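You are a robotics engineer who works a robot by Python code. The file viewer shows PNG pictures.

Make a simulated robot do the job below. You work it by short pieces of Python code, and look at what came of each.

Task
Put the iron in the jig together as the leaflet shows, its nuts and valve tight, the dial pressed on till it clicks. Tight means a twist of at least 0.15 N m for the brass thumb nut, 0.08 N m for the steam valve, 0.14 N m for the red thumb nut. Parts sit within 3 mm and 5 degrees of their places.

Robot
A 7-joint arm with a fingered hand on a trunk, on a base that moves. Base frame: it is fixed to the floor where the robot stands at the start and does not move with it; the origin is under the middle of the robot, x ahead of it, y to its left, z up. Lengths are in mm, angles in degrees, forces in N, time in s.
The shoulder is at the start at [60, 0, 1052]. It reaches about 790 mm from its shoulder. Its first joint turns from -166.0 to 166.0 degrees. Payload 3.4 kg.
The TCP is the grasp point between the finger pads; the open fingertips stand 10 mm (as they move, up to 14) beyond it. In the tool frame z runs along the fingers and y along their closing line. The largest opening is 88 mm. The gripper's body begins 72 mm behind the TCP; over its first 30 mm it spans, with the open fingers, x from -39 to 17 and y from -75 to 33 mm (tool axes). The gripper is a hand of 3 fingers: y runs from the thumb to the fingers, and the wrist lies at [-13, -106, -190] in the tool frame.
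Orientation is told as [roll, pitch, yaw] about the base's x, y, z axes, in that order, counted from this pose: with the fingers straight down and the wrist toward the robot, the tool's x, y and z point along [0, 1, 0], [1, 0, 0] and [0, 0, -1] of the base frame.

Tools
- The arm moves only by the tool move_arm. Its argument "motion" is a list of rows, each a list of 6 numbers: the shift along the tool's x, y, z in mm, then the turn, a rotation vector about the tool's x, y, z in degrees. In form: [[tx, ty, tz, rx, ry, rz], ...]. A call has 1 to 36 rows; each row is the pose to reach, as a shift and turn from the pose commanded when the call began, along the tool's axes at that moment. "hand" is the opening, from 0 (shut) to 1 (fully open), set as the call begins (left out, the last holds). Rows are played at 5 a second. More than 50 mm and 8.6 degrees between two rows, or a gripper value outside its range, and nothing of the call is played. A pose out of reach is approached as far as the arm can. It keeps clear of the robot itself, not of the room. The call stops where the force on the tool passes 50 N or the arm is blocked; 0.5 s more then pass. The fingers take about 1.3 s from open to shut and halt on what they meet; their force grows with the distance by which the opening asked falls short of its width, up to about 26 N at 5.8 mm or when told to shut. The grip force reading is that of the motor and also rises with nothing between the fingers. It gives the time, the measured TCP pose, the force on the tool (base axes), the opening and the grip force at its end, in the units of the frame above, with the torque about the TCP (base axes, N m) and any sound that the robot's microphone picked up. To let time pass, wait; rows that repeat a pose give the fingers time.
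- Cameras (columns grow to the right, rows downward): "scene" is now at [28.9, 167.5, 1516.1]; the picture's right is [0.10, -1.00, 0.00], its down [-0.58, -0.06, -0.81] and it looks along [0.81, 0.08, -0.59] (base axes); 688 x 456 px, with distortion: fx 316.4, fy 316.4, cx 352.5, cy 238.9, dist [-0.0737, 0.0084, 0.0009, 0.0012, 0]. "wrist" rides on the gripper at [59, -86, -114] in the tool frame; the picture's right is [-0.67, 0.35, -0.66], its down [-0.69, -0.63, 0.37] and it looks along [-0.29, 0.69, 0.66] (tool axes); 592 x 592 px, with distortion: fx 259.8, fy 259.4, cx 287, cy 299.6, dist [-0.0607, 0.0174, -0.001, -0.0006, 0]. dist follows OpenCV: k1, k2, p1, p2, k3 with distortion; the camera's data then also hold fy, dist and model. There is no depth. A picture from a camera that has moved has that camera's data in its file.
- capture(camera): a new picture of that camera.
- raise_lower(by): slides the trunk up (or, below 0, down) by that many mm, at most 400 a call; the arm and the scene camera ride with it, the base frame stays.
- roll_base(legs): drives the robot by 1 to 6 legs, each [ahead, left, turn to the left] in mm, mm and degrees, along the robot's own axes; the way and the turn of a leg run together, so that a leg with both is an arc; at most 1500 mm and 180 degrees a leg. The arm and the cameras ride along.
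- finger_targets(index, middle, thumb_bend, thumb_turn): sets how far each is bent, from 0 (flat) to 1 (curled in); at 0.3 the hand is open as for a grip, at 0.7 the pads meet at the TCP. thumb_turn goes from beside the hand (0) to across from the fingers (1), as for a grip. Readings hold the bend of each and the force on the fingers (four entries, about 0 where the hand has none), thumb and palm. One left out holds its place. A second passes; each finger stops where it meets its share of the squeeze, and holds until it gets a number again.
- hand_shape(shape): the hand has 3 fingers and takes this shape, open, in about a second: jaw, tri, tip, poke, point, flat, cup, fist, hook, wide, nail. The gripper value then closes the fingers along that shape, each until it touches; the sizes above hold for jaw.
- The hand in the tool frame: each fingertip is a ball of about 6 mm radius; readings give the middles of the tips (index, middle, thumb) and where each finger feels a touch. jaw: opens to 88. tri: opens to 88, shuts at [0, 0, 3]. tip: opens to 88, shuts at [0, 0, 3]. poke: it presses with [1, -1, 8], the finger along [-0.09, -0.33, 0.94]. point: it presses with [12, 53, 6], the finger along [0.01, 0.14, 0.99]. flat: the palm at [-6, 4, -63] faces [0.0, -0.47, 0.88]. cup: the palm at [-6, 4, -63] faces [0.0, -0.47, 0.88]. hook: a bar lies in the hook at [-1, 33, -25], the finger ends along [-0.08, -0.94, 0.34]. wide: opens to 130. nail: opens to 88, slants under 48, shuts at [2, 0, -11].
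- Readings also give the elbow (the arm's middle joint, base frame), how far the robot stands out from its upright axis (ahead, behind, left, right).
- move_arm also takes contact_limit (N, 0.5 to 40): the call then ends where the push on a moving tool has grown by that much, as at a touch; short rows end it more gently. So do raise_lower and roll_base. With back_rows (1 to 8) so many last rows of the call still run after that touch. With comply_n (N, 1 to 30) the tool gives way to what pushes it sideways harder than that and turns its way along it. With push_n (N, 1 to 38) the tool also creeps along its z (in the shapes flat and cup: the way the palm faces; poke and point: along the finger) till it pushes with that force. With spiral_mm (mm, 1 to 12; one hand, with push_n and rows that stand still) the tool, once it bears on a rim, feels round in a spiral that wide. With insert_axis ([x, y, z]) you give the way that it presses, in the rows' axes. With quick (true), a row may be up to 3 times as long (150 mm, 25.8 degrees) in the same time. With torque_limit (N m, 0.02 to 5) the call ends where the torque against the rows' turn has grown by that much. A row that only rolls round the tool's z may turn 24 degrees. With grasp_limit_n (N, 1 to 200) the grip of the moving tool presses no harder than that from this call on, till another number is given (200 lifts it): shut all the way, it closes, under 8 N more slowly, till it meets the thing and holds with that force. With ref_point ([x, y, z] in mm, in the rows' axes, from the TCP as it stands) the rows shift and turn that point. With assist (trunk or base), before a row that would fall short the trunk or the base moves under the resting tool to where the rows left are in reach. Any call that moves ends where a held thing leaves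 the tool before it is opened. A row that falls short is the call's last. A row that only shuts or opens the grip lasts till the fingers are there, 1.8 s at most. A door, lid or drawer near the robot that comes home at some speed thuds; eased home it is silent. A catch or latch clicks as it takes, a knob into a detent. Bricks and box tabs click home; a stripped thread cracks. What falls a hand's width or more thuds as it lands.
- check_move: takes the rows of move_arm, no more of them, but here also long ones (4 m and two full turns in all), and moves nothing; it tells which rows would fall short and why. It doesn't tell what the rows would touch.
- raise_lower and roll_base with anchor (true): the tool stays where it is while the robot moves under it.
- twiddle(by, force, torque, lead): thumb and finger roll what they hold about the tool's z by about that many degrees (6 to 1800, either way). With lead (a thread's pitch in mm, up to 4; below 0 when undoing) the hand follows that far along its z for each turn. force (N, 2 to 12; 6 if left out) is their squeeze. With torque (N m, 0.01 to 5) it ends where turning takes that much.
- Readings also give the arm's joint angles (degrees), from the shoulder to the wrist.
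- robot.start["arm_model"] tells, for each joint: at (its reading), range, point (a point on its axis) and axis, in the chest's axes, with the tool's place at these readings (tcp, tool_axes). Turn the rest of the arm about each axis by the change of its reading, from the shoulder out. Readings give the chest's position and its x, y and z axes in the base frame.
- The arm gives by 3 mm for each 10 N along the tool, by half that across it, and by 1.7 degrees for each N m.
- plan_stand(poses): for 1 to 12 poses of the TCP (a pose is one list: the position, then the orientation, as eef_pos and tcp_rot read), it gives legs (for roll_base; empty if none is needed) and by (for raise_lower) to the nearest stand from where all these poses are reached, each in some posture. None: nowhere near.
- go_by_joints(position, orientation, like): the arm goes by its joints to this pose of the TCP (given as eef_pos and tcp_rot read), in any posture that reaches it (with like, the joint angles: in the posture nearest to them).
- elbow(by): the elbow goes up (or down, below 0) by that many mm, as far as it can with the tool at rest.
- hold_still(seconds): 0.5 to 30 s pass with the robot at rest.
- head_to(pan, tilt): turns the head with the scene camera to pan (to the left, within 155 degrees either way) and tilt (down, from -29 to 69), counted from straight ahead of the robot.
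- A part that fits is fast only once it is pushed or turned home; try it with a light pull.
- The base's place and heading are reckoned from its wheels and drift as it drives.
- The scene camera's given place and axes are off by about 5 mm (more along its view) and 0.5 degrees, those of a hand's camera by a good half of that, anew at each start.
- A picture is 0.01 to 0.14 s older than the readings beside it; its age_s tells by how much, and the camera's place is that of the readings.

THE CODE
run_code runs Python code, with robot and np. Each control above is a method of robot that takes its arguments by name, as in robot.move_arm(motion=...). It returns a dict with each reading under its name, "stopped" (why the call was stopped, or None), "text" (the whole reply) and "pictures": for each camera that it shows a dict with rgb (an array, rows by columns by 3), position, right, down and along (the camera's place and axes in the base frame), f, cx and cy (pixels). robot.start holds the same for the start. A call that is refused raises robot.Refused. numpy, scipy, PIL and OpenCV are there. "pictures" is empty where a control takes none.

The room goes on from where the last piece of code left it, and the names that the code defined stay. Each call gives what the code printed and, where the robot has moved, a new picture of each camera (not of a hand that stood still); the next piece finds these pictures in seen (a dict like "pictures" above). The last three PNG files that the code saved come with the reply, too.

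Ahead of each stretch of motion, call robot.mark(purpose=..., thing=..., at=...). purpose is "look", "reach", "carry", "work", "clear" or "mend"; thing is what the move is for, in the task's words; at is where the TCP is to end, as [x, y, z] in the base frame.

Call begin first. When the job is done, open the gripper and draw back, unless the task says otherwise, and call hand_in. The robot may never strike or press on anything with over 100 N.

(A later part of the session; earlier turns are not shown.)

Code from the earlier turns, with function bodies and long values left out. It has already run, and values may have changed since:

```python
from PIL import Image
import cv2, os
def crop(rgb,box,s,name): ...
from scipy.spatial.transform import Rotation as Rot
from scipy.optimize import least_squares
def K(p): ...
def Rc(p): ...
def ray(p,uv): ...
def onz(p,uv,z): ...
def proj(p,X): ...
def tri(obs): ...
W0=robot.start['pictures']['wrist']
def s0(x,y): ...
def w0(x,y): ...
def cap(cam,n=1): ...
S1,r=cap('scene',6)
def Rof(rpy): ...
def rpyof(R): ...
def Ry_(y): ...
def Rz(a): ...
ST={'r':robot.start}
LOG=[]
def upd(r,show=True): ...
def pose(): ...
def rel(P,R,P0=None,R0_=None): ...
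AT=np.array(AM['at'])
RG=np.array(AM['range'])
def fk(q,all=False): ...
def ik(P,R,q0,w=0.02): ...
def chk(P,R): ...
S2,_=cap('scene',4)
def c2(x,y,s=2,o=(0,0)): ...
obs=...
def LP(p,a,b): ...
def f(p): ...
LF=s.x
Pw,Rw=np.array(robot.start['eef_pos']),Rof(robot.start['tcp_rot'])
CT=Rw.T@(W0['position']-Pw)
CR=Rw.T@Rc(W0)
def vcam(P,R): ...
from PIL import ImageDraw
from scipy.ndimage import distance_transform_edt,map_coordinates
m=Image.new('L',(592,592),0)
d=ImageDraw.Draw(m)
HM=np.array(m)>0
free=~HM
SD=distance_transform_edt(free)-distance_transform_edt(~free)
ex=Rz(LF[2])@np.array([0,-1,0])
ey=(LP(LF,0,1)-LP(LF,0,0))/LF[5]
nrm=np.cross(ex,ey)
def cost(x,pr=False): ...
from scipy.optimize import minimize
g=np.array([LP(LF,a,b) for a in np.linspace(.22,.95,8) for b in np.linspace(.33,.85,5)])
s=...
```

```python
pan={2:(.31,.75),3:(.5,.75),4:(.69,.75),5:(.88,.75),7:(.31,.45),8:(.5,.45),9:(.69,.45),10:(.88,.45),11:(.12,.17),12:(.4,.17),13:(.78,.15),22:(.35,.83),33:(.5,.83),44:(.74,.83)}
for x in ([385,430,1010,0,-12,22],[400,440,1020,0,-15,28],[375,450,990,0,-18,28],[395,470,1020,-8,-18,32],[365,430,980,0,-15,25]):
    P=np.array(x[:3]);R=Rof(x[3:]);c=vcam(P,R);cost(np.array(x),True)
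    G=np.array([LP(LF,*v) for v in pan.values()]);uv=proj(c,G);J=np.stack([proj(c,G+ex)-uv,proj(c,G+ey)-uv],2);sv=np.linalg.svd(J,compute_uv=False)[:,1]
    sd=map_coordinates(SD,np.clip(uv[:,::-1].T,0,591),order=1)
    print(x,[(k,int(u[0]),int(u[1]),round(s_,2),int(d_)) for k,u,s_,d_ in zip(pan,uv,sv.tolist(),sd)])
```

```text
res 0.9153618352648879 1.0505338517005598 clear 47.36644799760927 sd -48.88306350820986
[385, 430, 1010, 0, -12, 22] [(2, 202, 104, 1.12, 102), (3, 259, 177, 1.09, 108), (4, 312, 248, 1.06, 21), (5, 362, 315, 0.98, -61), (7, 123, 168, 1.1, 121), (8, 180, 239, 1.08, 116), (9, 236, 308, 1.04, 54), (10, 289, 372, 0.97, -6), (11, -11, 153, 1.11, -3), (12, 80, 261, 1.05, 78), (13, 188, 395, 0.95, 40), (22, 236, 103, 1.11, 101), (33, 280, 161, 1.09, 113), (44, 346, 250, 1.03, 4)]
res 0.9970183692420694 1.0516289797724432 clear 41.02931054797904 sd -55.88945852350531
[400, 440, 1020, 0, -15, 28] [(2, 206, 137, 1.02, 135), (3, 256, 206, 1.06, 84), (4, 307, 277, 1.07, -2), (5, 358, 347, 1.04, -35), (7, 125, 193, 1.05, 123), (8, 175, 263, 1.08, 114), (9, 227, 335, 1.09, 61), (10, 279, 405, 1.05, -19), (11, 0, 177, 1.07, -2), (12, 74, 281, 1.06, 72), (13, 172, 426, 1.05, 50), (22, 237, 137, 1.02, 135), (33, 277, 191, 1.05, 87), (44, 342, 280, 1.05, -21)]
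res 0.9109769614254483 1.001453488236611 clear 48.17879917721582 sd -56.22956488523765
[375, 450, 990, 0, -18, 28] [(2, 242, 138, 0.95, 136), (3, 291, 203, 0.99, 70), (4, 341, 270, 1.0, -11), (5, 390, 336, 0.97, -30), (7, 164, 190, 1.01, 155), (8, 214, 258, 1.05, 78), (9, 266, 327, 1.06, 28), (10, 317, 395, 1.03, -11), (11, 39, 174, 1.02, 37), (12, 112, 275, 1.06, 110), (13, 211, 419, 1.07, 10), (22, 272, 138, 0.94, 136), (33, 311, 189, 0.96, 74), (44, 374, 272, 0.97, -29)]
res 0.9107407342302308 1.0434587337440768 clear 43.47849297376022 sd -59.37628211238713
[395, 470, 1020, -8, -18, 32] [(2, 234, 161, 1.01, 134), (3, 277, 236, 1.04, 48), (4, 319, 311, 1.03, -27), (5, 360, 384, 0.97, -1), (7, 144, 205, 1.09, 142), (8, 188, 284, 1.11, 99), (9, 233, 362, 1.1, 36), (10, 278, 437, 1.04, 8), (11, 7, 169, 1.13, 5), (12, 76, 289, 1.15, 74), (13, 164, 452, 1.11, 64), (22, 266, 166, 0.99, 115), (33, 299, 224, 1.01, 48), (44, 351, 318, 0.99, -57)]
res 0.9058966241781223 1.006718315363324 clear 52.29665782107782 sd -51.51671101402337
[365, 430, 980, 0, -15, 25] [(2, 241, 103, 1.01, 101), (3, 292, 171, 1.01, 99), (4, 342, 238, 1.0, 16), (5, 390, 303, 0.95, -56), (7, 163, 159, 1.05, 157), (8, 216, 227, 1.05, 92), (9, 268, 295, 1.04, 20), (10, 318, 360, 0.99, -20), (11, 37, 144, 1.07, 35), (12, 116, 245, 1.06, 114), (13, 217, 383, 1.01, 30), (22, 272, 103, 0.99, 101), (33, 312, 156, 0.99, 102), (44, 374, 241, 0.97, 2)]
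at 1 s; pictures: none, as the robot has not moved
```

```python
from scipy.spatial.transform import Slerp
from scipy.ndimage import gaussian_filter1d
def path(wps,v=42,w=7.5,blend=0,ease=True):
    """wps: list of (P,R); returns absolute poses, one per row"""
    P0,R0_=pose();Ps=[P0]+[np.array(p,float) for p,_ in wps];Rs=[R0_]+[r for _,r in wps]
    d=[max(np.linalg.norm(Ps[i+1]-Ps[i])/v,np.degrees(Rot.from_matrix(Rs[i].T@Rs[i+1]).magnitude())/w,1e-4) for i in range(len(wps))]
    s=np.r_[0,np.cumsum(d)];L=s[-1];sl=Slerp(s,Rot.from_matrix(np.array(Rs)));Ps=np.array(Ps)
    if ease and L>2:
        n=int(np.ceil(L+1));wt=np.ones(n);wt[0]=.55;wt[-1]=.45
    else:
        n=max(1,int(np.ceil(L)));wt=np.ones(n)
    t=np.clip(np.cumsum(wt)/wt.sum()*L,0,L);out=[]
    for ti in t:
        b=min(blend,ti,L-ti);tt=np.linspace(ti-b,ti+b,9)
        out.append((np.array([np.interp(tt,s,Ps[:,k]).mean() for k in range(3)]),sl(ti).as_matrix()))
    return out
PICS={}
def keep(r,name):
    for c,p in r['pictures'].items():
        d=dict(p);d['P']=np.array(r['eef_pos']);d['R']=Rof(r['tcp_rot']);d['base']=r['robot x, y, heading'];d['tips']=r['fingertips'];PICS[name+'_'+c[0]]=d
def go(wps,name=None,v=42,w=7.5,blend=0,ease=True,check=True,extra=0,**kw):
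    if isinstance(wps,tuple): wps=[wps]
    rows=[rel(P,R) for P,R in path(wps,v,w,blend,ease)]
    rows+=[rows[-1]]*extra
    if check:
        t=robot.check_move(motion=rows)['text']
        if 'every row is in reach' not in t: print('NOT MOVED',t);raise RuntimeError('reach')
    r=upd(robot.move_arm(motion=rows,**kw))
    if name: keep(r,name)
    return r
def snap(name,n=3,cam='wrist'):
    p,_=cap(cam,n);r=ST['r'];keep({**r,'pictures':{cam:p}},name);return PICS[name+'_'+cam[0]]
x=[405,380,1030,5,-13,21];cost(np.array(x),True)
robot.mark(purpose="look",thing="leaflet",at=x[:3])
r=go((x[:3],Rof(x[3:])),'leaf',hand=0.5)
print(r['joint angles'],list(r['pictures']))
p=snap('leaf',5)
def ortho(p,o,ex,ey,w,h,s,name=None):
    X,Y=np.meshgrid((np.arange(int(w*s))+.5)/s,(np.arange(int(h*s))+.5)/s)
    G=np.array(o)+X[...,None]*ex+Y[...,None]*ey
    Xc=(G.reshape(-1,3)-p['position'])@Rc(p);x=Xc[:,0]/Xc[:,2];y=Xc[:,1]/Xc[:,2];r2=x*x+y*y;k1,k2,p1,p2,k3=p['dist']
    f=1+k1*r2+k2*r2*r2
    u=(x*f+2*p1*x*y+p2*(r2+2*x*x))*p['f']+p['cx'];v=(y*f+p1*(r2+2*y*y)+2*p2*x*y)*p['fy']+p['cy'];u[Xc[:,2]<=0]=-99
    im=cv2.remap(p['rgb'],u.reshape(X.shape).astype('f4'),v.reshape(X.shape).astype('f4'),cv2.INTER_LANCZOS4)
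    if name: Image.fromarray(im).save(name)
    return im
ortho(p,LP(LF,0,1),ex,-ey,430,310,3.4,'a.png');
```

```text
res 0.9672627326050821 1.0458730308283297 clear 48.364468744558884 sd -35.34594793974322
t 5.1 pos [405.3, 378.6, 1032.0] rot [5.0, -12.9, 20.6] F [-0.2, 0.2, 0.4] T [0.0, -0.03, 0.0] open 43.4 gf 0.2 stop None
    {"joints allow a turn about the tool's z of": [0.0, -20.0]}
[64.4, -26.1, 106.0, 107.1, 11.9, 18.3, 25.1] []
at 5 s; pictures: scene, wrist, a.png
```

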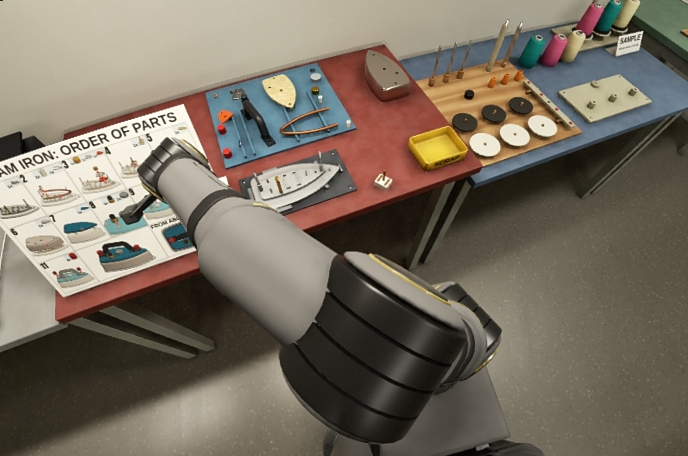

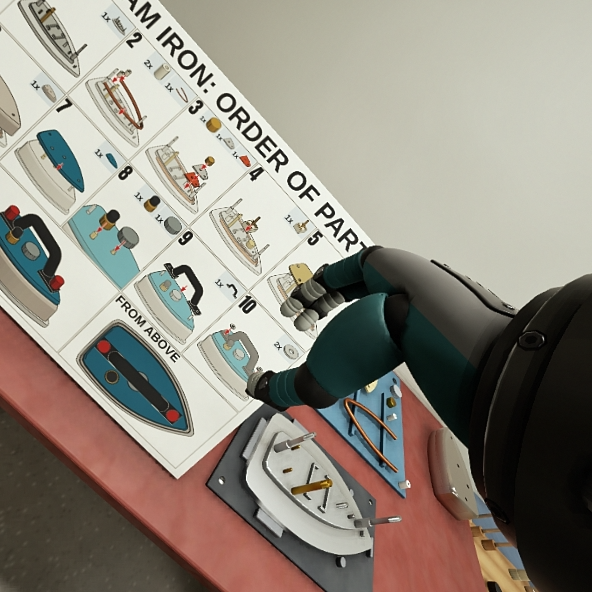

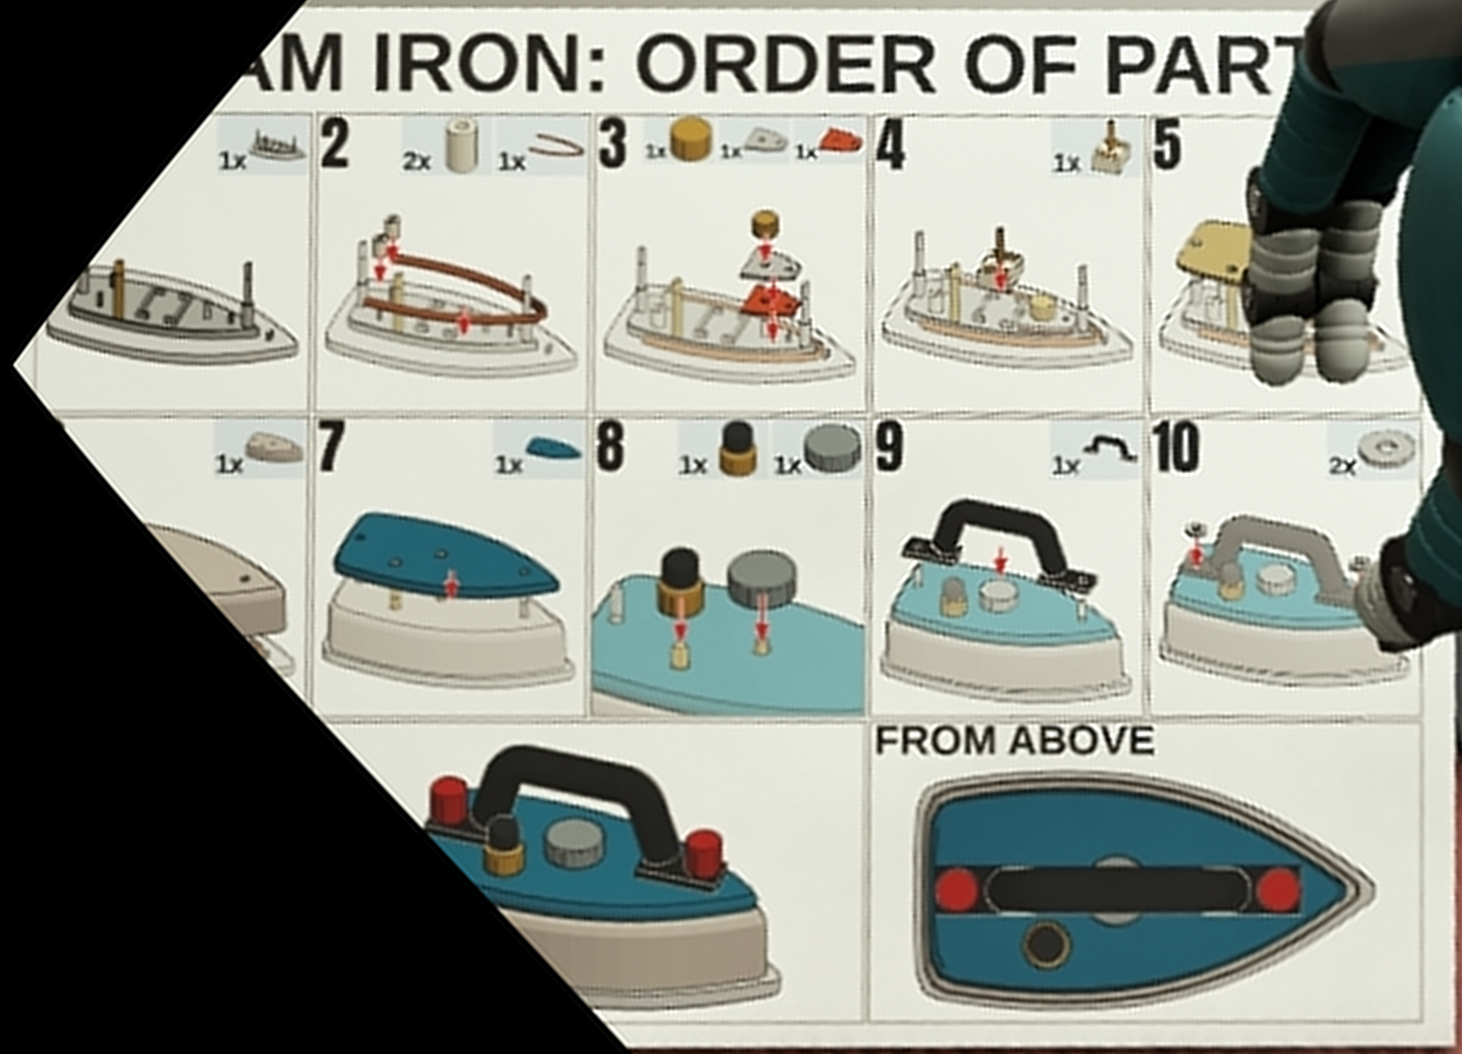

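```python
p=PICS['leaf_w']
ortho(p,LP(LF,0,1)+ex*90-ey*30,ex,-ey,250,92,6.2,'a.png')
ortho(p,LP(LF,0,1)+ex*170-ey*120,ex,-ey,250,92,6.2,'b.png')
crop(p['rgb'],(195,395,420,592),6,'c.png')
S3=snap('s3',4,'scene')
print(ST['r']['text'])
```

```text
time: 5.1
eef_pos: [405.3, 378.6, 1032.0]
tcp_rot: [5.0, -12.9, 20.6]
contact_force: [-0.2, 0.2, 0.4]
ft_torque: [0.0, -0.03, 0.0]
opening: 43.4
grasp_force: 0.2
shape: jaw
bend: [0.5, 0.5, 0.5, 1.0]
finger forces: [0.0, 0.0, 0.0, 0.0, 0.0, 0.0]
fingertips: [[4.9, 28.7, 3.0], [-9.1, 27.5, 2.3], [-0.3, -27.9, 2.0]]
joint angles: [64.4, -26.1, 106.0, 107.1, 11.9, 18.3, 25.1]
elbow: [37.3, 125.9, 1284.6]
joints allow a turn about the tool's z of: [0.0, -20.0]
trunk travel left (down, up): [-525.0, 65.0]
robot x, y, heading: [-3.7, -1.9, -0.1]
stands out: [458.0, 245.0, 403.0, 237.0]
chest position: [-1.1, 1.0, 1051.1]
chest axes: [[1.0, 0.0, 0.0006], [0.0, 1.0, -0.0011], [-0.0006, 0.0011, 1.0]]
head pan, tilt: [-11.9, 62.1]
at 5 s; pictures: a.png, b.png, c.png
```

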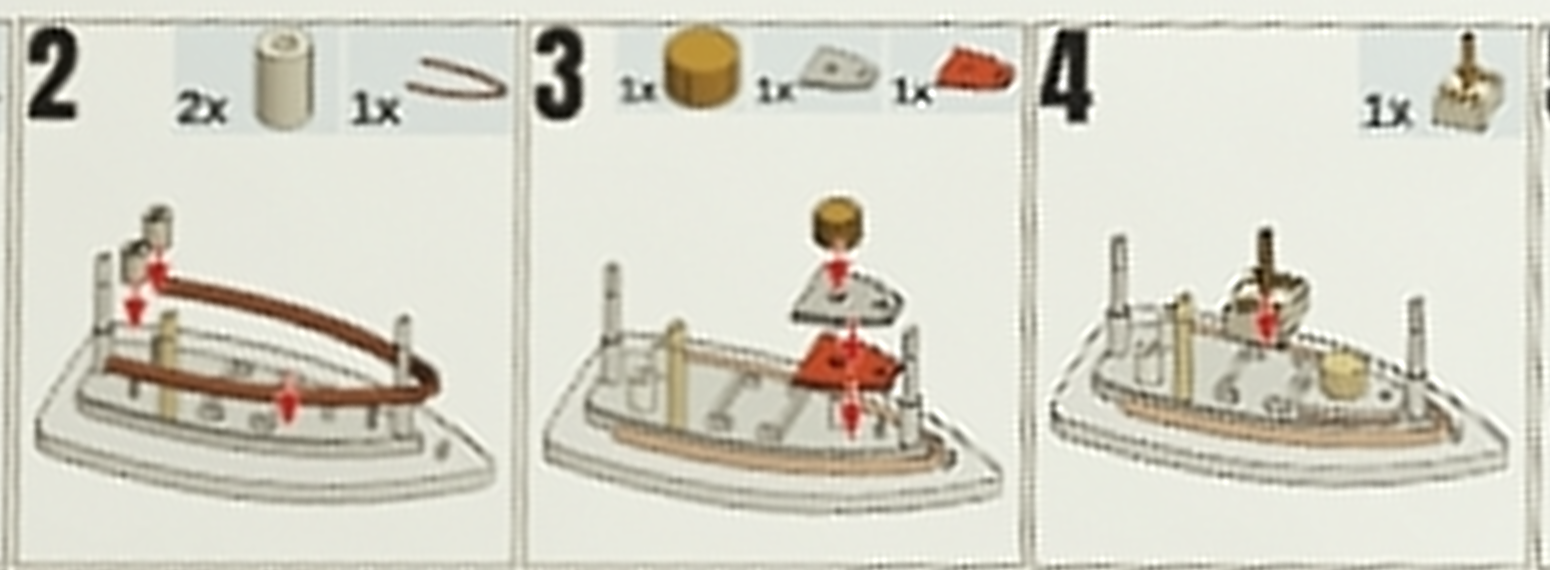

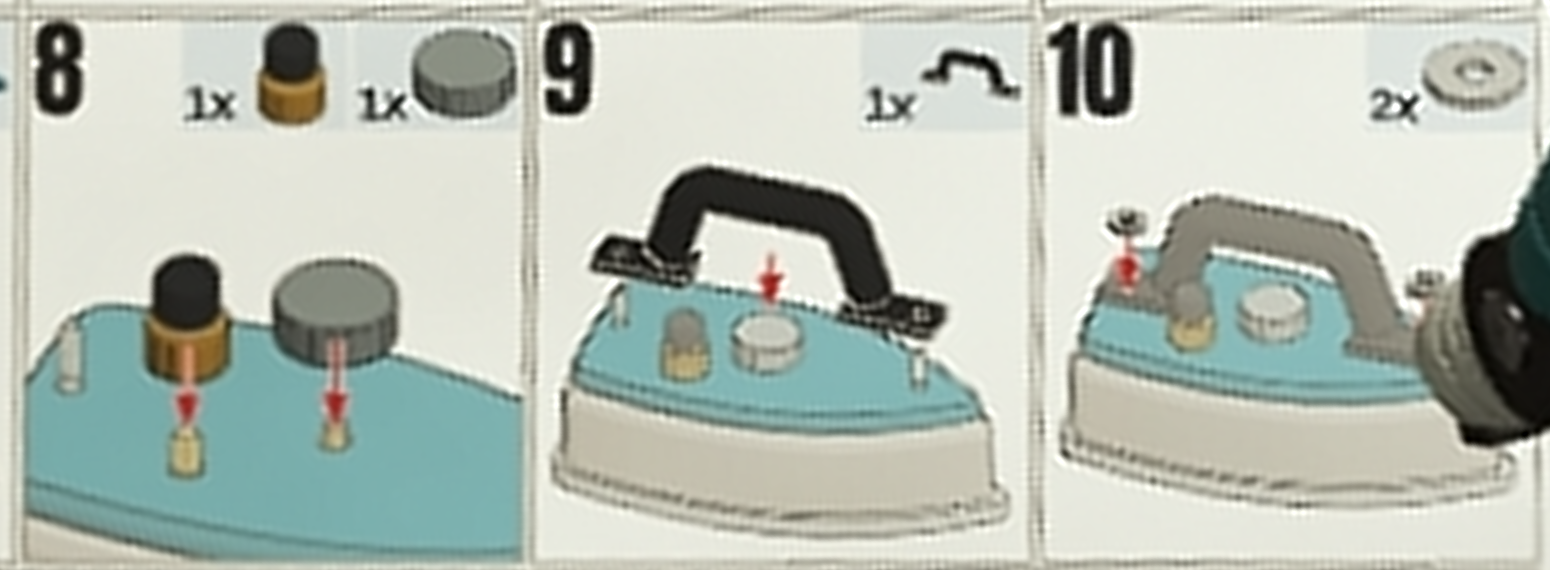

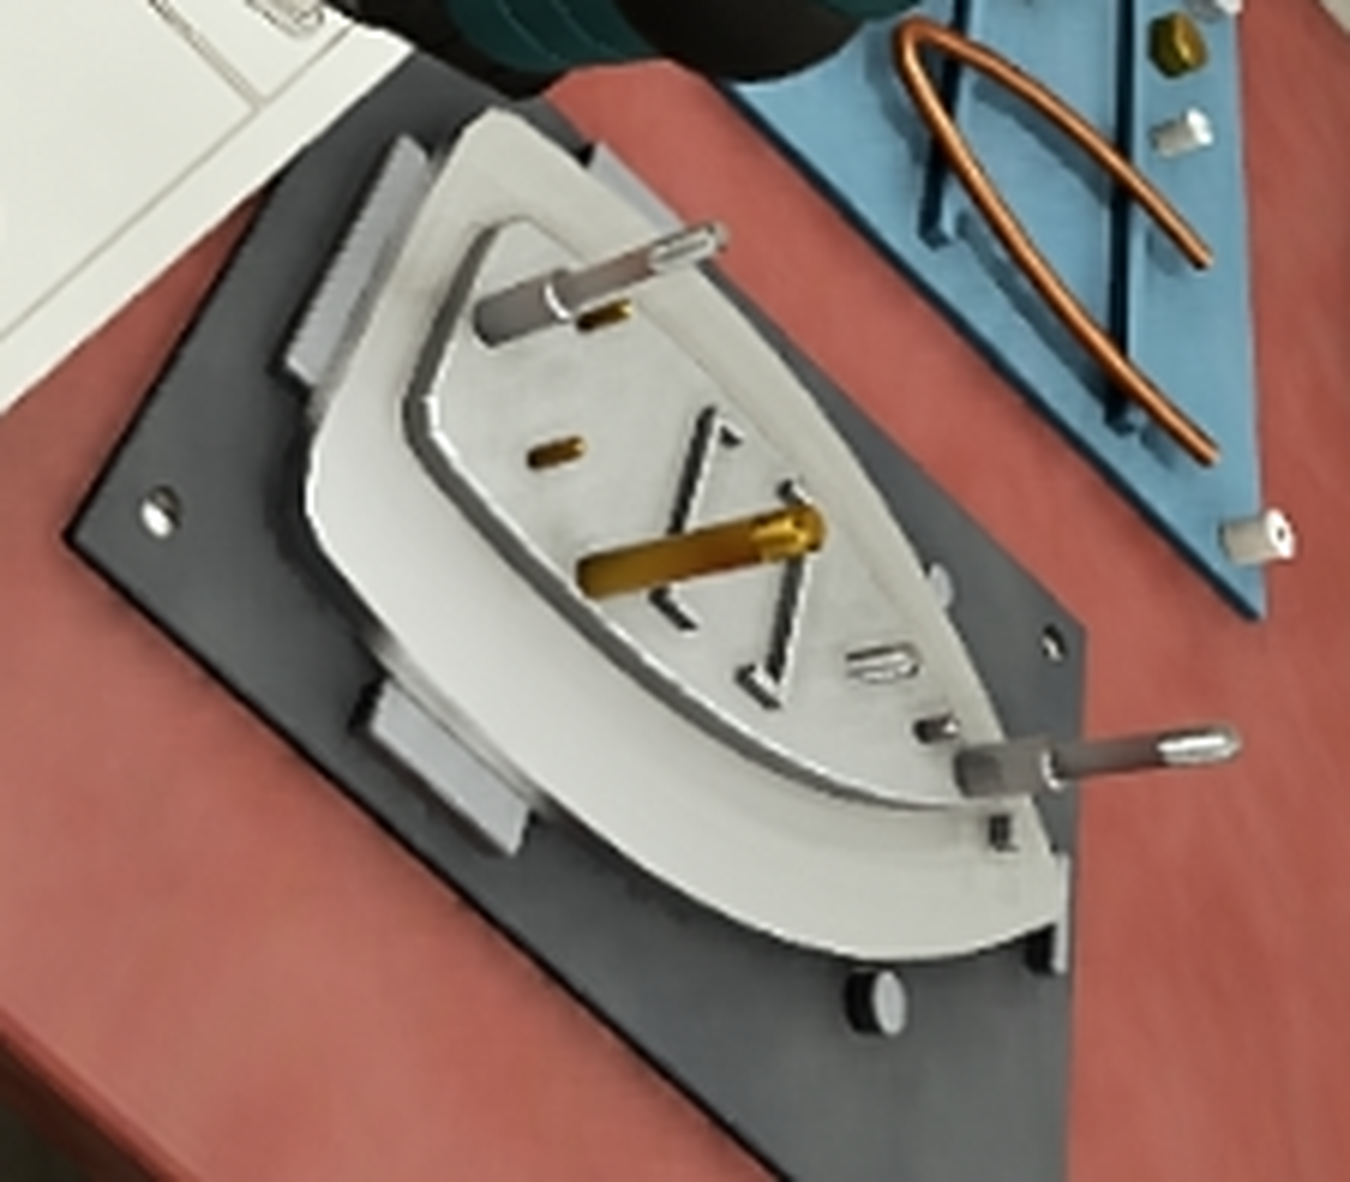

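```python
TH=10.9;U=Rz(TH)[:,0];V=Rz(TH)[:,1];T0=np.array([386.7,222.2,0])
def toT(X): X=np.array(X,float);return (X-T0)@Rz(TH)
def frT(x): return T0+Rz(TH)@np.array(x,float)
def tmap(p,z,u0,u1,v0,v1,s,name,step=50):
    im=ortho(p,frT([u1,v1,z]),-V,-U,v1-v0,u1-u0,s);im=Image.fromarray(im);d=ImageDraw.Draw(im)
    for u in np.arange(np.ceil(u0/step)*step,u1,step):
        d.text((2,(u1-u)*s-5),str(int(u)),fill=(255,255,0))
        for v in np.arange(np.ceil(v0/step)*step,v1,step):
            x,y=(v1-v)*s,(u1-u)*s;d.line([x-3,y,x+3,y],fill=(0,255,0));d.line([x,y-3,x,y+3],fill=(0,255,0))
    for v in np.arange(np.ceil(v0/step)*step,v1,step): d.text(((v1-v)*s-8,2),str(int(v)),fill=(255,255,0))
    if name: im.save(name)
    return im
tmap(S1,826,-20,640,-570,450,1.5,'a.png');tmap(W0,826,-20,640,-570,150,1.8,'b.png');
```

```text
at 5 s; pictures: a.png, b.png
```

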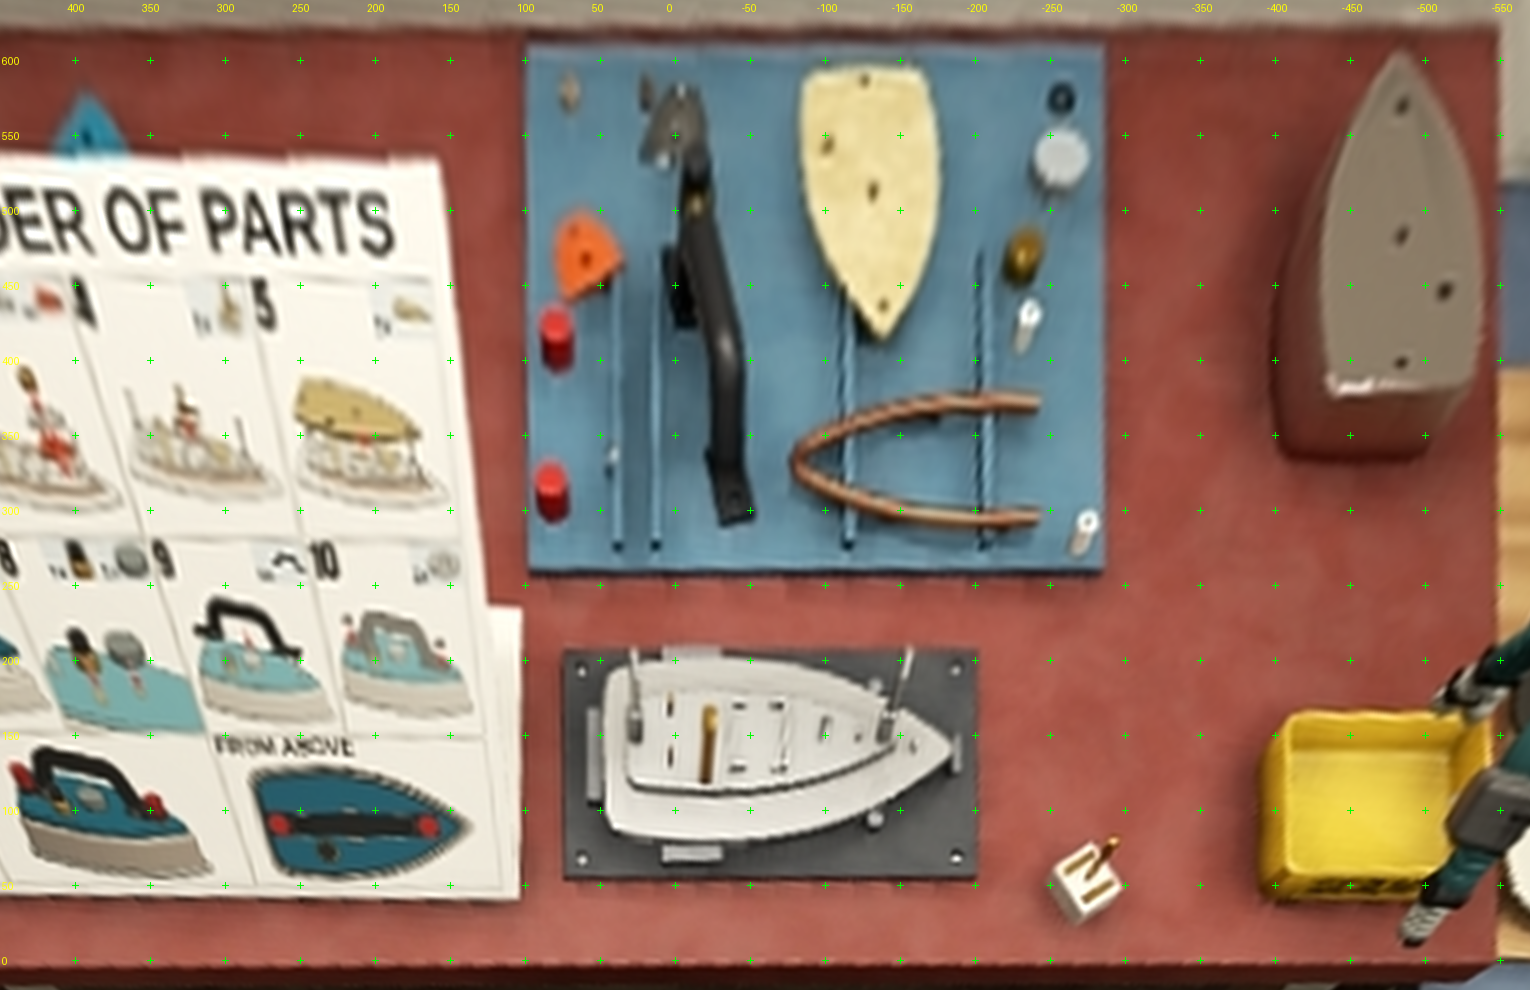

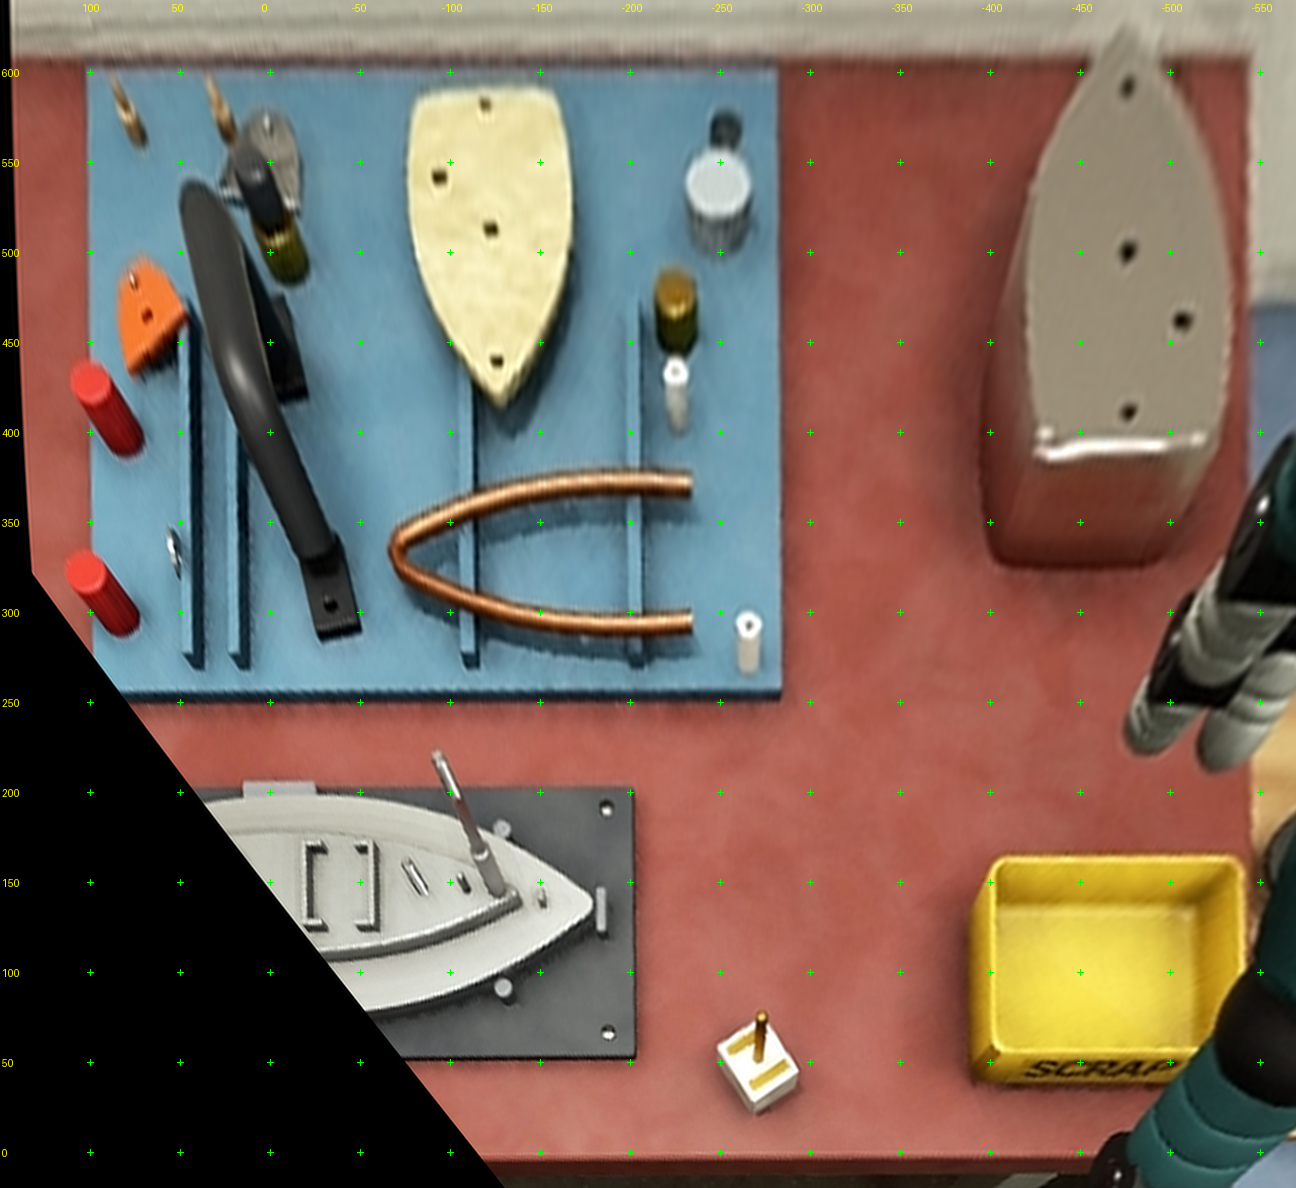

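```python
def ps(lst):
    r=robot.plan_stand(poses=[[*map(float,frT([u,v,z])),0.,0.,float(TH+y)] for u,v,z,y in lst]);
    legs=r.get('legs');out=None
    if legs is not None:
        x,y,h=ST['r']['robot x, y, heading'];p=np.array([x,y,0.])
        for a,l,t in legs:
            p=p+Rz(h+t/2)@np.array([a,l,0]);h+=t
        out=(toT(p)[:2],h-TH)
    print(lst,'->',r['text'].replace('\n',' | '),out)
ps([(567,-255,832,0)])
ps([(548,0,832,0)])
ps([(510,-125,835,90)])
ps([(510,-125,835,-90)])
ps([(460,390,830,90)])
ps([(405,-228,840,0),(272,-266,840,0),(130,0,870,60),(130,-60,850,0),(130,-60,950,0)])
```

```text
[(567, -255, 832, 0)] -> legs: [[450.0, 0.0, 0.0], [0.0, 0.0, 30.0]] | by: -200.0 (array([  16. , -232.1]), 19.0)
[(548, 0, 832, 0)] -> legs: [[375.0, 150.0, 0.0]] | by: -200.0 (array([-29.  , -70.54]), -11.0)
[(510, -125, 835, 90)] -> legs: [[450.0, 75.0, 0.0], [0.0, 0.0, 30.0]] | by: -200.0 (array([  30.31, -158.48]), 19.0)
[(510, -125, 835, -90)] -> legs: [[450.0, 75.0, 0.0], [0.0, 0.0, 30.0]] | by: -200.0 (array([  30.31, -158.48]), 19.0)
[(460, 390, 830, 90)] -> legs: [[375.0, 375.0, 0.0], [0.0, 0.0, 15.0]] | by: -200.0 (array([ 13.93, 150.32]), 4.0)
[(405, -228, 840, 0), (272, -266, 840, 0), (130, 0, 870, 60), (130, -60, 850, 0), (130, -60, 950, 0)] -> legs: [[225.0, -75.0, 0.0], [0.0, 0.0, 15.0]] | by: 0.0 (array([-219.18, -262.79]), 4.0)
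at 5 s; pictures: scene, wrist
```

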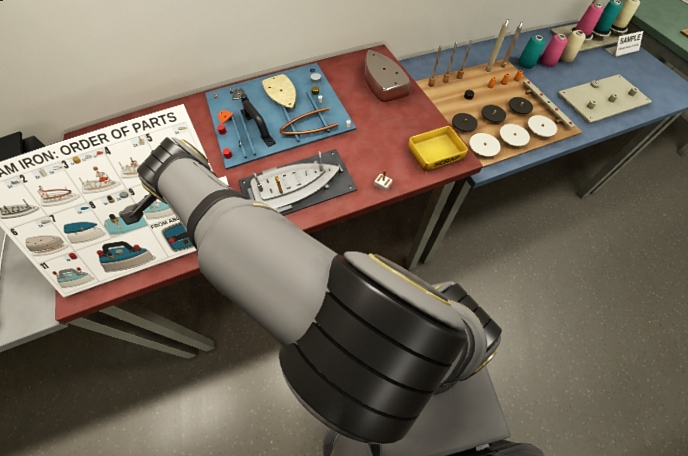

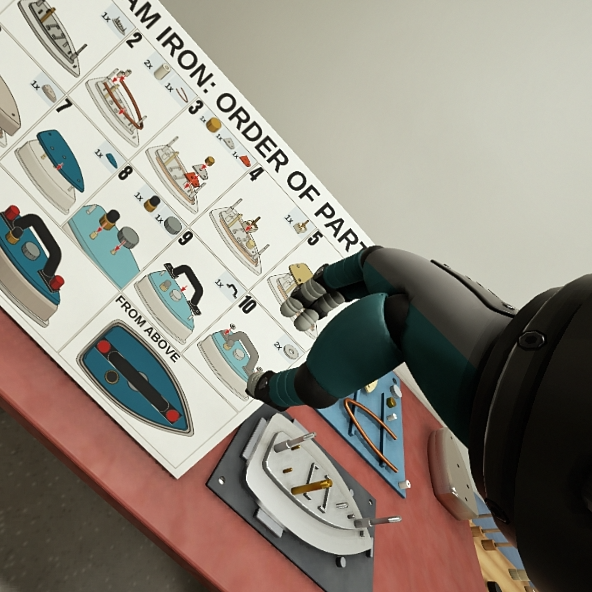

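```python
def maxreach(z,R,q0=np.array([0,75,0,30,0,40,0.])):
    def f(x):
        p,r=fk(x[:7]); return np.r_[p[2]-z,Rot.from_matrix(r@R.T).as_rotvec()*200,0.02*(np.hypot(p[0]-60.6,p[1])-1000)]
    s=least_squares(f,q0,bounds=(RG[:,0],RG[:,1]));p,r=fk(s.x)
    return round(float(np.hypot(p[0]-60.6,p[1])),1),round(float(np.degrees(np.arctan2(p[1],p[0]-60.6)))),s.x.round(0)
for dz in (65,0,-100,-150):
    print(dz,maxreach(830-1050.6-dz,Ry_(0)))
for pit in (-5,-10,-15): print('pitch',pit,maxreach(830-1050.6,Rof([0,pit,0])))
for ro in (10,20,30,-10,-20,-30): print('roll',ro,maxreach(830-1050.6,Rof([ro,0,0])))
p,r,pts=fk(np.array([0,0,0,2,0,0,0.]),True);print(pts,p)
```

```text
65 (673.8, 7, array([-7., 92., -4., 14., -1., 37., 10.]))
0 (681.0, 7, array([-7., 86., -2., 14., -4., 44.,  9.]))
-100 (677.8, 7, array([-7., 76., -3., 14., -2., 54.,  8.]))
-150 (669.5, 7, array([-7., 71., -6., 14.,  1., 59.,  7.]))
pitch -5 (696.4, 6, array([-6., 87., -4., 14., -2., 38.,  9.]))
pitch -10 (710.7, 5, array([-5., 88., -1., 14., -6., 32.,  9.]))
pitch -15 (723.5, 5, array([-5., 89., -3., 14., -4., 25., 10.]))
roll 10 (689.2, 23, array([-23.,  86.,  -2.,  14.,  -7.,  43.,  31.]))
roll 20 (703.9, 36, array([-38.,  88., -19.,  14.,   9.,  39.,  46.]))
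roll 30 (721.2, 45, array([-46.,  89., -11.,  14.,  -2.,  32.,  62.]))
roll -10 (682.3, -11, array([ 11.,  86.,   0.,  14.,  -2.,  42., -14.]))
roll -20 (692.6, -27, array([ 26.,  86.,  -7.,  14.,  11.,  39., -36.]))
roll -30 (708.4, -39, array([ 40.,  88.,  13.,  14.,  -8.,  33., -50.]))
[[  60.6    -0.4  -153.2 ]
 [  60.68   -0.4     0.3 ]
 [  60.79   -0.46   78.4 ]
 [  95.19   -0.57  260.61]
 [  64.47   -0.56  361.16]
 [  71.98   -0.67  572.24]
 [  74.44   -0.68  642.17]] [109.27  11.95 786.4 ]
at 5 s; pictures: none, as the robot has not moved
```

```python
def RT(yaw,roll=0,pitch=0): return Rof([roll,pitch,yaw+TH])
P=frT([70,-140,965]);R=RT(45)
c=vcam(P,R);print(toT(c['position']),proj(c,[frT(x) for x in [(68,62,826),(193,62,826),(193,-187,826),(68,-187,826),(130,25,916),(130,-135,916),(130,-60,845)]]).round(0).tolist())
P=frT([70,-190,965]);R=RT(55)
c=vcam(P,R);print(toT(c['position']),proj(c,[frT(x) for x in [(68,62,826),(193,62,826),(193,-187,826),(68,-187,826),(130,25,916),(130,-135,916),(130,-60,845)]]).round(0).tolist())
P=frT([130,-150,975]);R=RT(0)
c=vcam(P,R);print(toT(c['position']),proj(c,[frT(x) for x in [(68,62,826),(193,62,826),(193,-187,826),(68,-187,826),(130,25,916),(130,-135,916),(130,-60,845)]]).round(0).tolist())
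P=frT([80,-150,965]);R=RT(20)
c=vcam(P,R);print(toT(c['position']),proj(c,[frT(x) for x in [(68,62,826),(193,62,826),(193,-187,826),(68,-187,826),(130,25,916),(130,-135,916),(130,-60,845)]]).round(0).tolist())
```

```text
[ -32.25 -159.66 1079.3 ] [[165.0, 207.0], [251.0, 230.0], [289.0, 403.0], [190.0, 435.0], [257.0, 200.0], [292.0, 349.0], [235.0, 299.0]]
[ -27.28 -227.11 1079.3 ] [[195.0, 188.0], [269.0, 223.0], [283.0, 380.0], [183.0, 378.0], [275.0, 185.0], [289.0, 308.0], [245.0, 272.0]]
[  43.8  -91.6 1089.3] [[-183.0, 256.0], [49.0, 190.0], [239.0, 357.0], [171.0, 468.0], [4.0, 175.0], [212.0, 353.0], [106.0, 315.0]]
[ -20.98 -124.6  1079.3 ] [[56.0, 191.0], [174.0, 186.0], [275.0, 354.0], [195.0, 423.0], [171.0, 156.0], [266.0, 317.0], [188.0, 277.0]]
at 5 s; pictures: none, as the robot has not moved
```

```python
P=frT([85,-150,962]);R=RT(25)
robot.mark(purpose="reach",thing="heating element",at=list(map(float,frT([325,-160,845]))))
r=go((P,R),hand=1.0);print(r['joint angles'],r['elbow'])
p=snap('jig1',4)
crop(p['rgb'],(40,120,340,460),4,'a.png')
```

```text
t 8.0 pos [500.6, 92.6, 961.7] rot [0.2, 0.0, 36.2] F [1.0, 0.5, 0.0] T [0.0, -0.01, -0.02] open 86.5 gf 0.0 stop None
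    {"joints allow a turn about the tool's z of": [170.0, -110.0]}
[128.0, -19.8, 124.7, 112.2, 63.5, 40.3, -78.6] [150.4, 66.1, 1287.1]
at 8 s; pictures: scene, wrist, a.png
```

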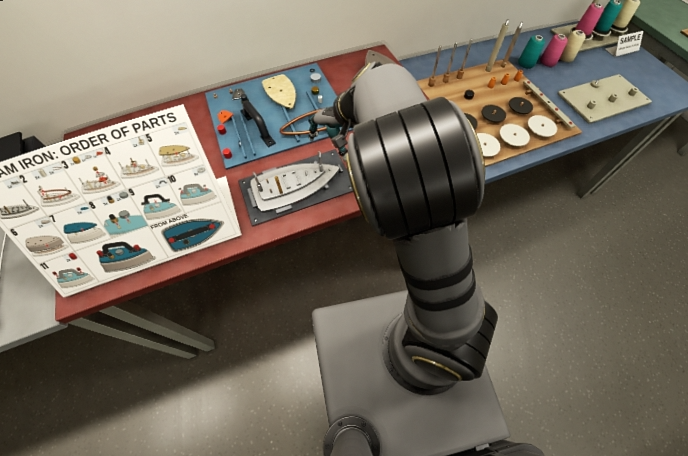

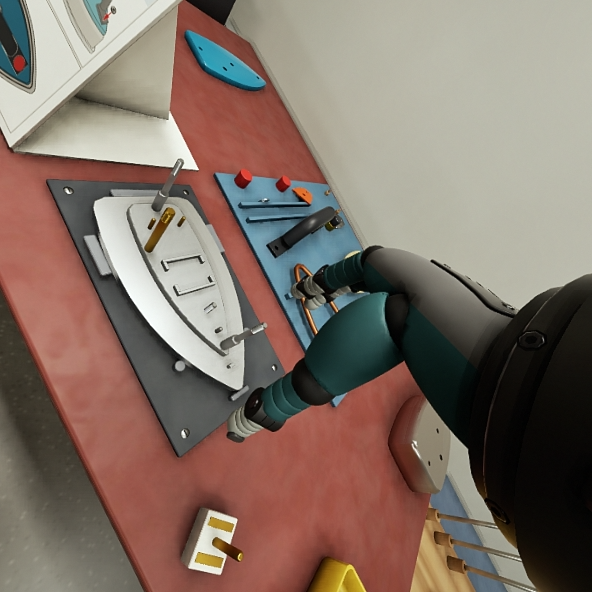

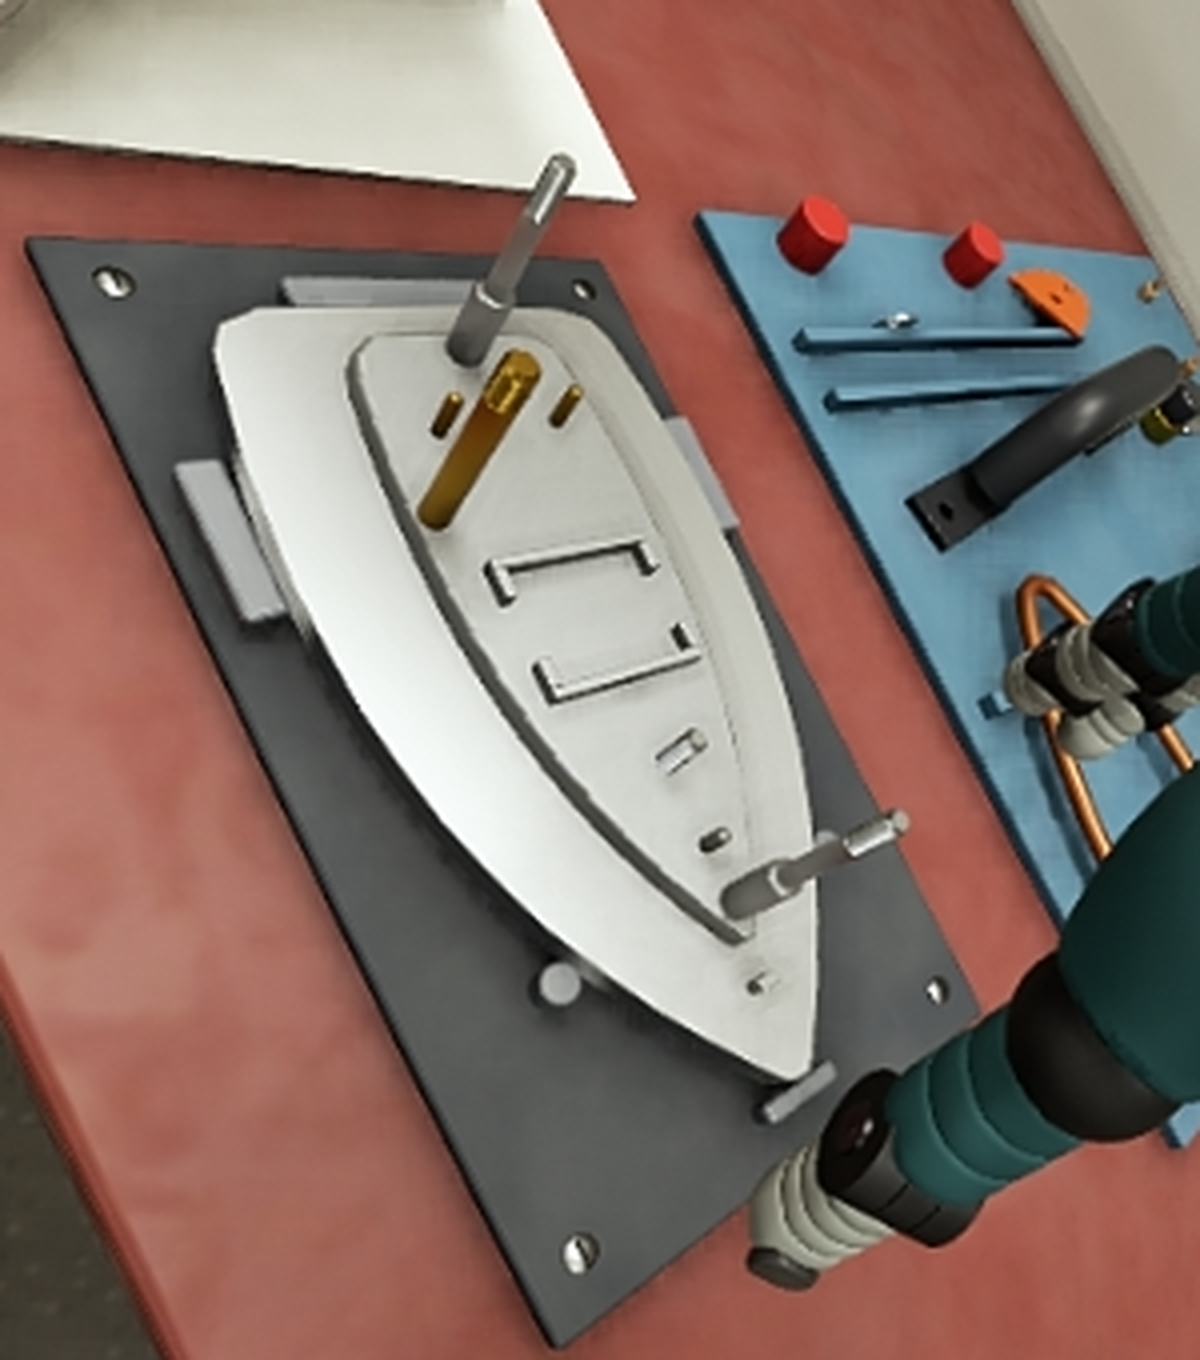

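```python
r0=robot.start
keep(r0,'st')
keep({**LOG[0],'pictures':{'scene':S2}},'s2')
for k in PICS: PICS[k]['stand']=0
STAND=0
_keep=keep
def keep(r,name):
    _keep(r,name)
    for c in r['pictures']: PICS[name+'_'+c[0]]['stand']=STAND
def zoom(pn,box,s,name='a.png',marks=(),tick=10,gamma=1):
    p=PICS[pn] if isinstance(pn,str) else pn
    box=[int(round(b)) for b in box]
    a=p['rgb'] if gamma==1 else (255*(p['rgb']/255.)**gamma).astype('u1')
    im=Image.fromarray(a).crop(box);im=im.resize((im.width*s,im.height*s),Image.BICUBIC);d=ImageDraw.Draw(im)
    f=lambda u,v:((u-box[0]+.5)*s-.5,(v-box[1]+.5)*s-.5)
    for m in marks:
        pts=np.atleast_2d(m[0]);col=m[1]
        if len(m)>2 and m[2]=='l': d.line([f(*q) for q in pts],fill=col,width=1)
        else:
            for q in pts:
                x,y=f(*q);d.line([x-4,y,x+4,y],fill=col);d.line([x,y-4,x,y+4],fill=col)
    if name: im.save(name)
    return im
zoom('jig1_w',(40,150,230,320),8,'a.png');zoom('jig1_w',(130,290,300,460),8,'b.png');zoom('st_w',(0,110,180,275),8,'c.png');
```

```text
at 8 s; pictures: a.png, b.png, c.png
```

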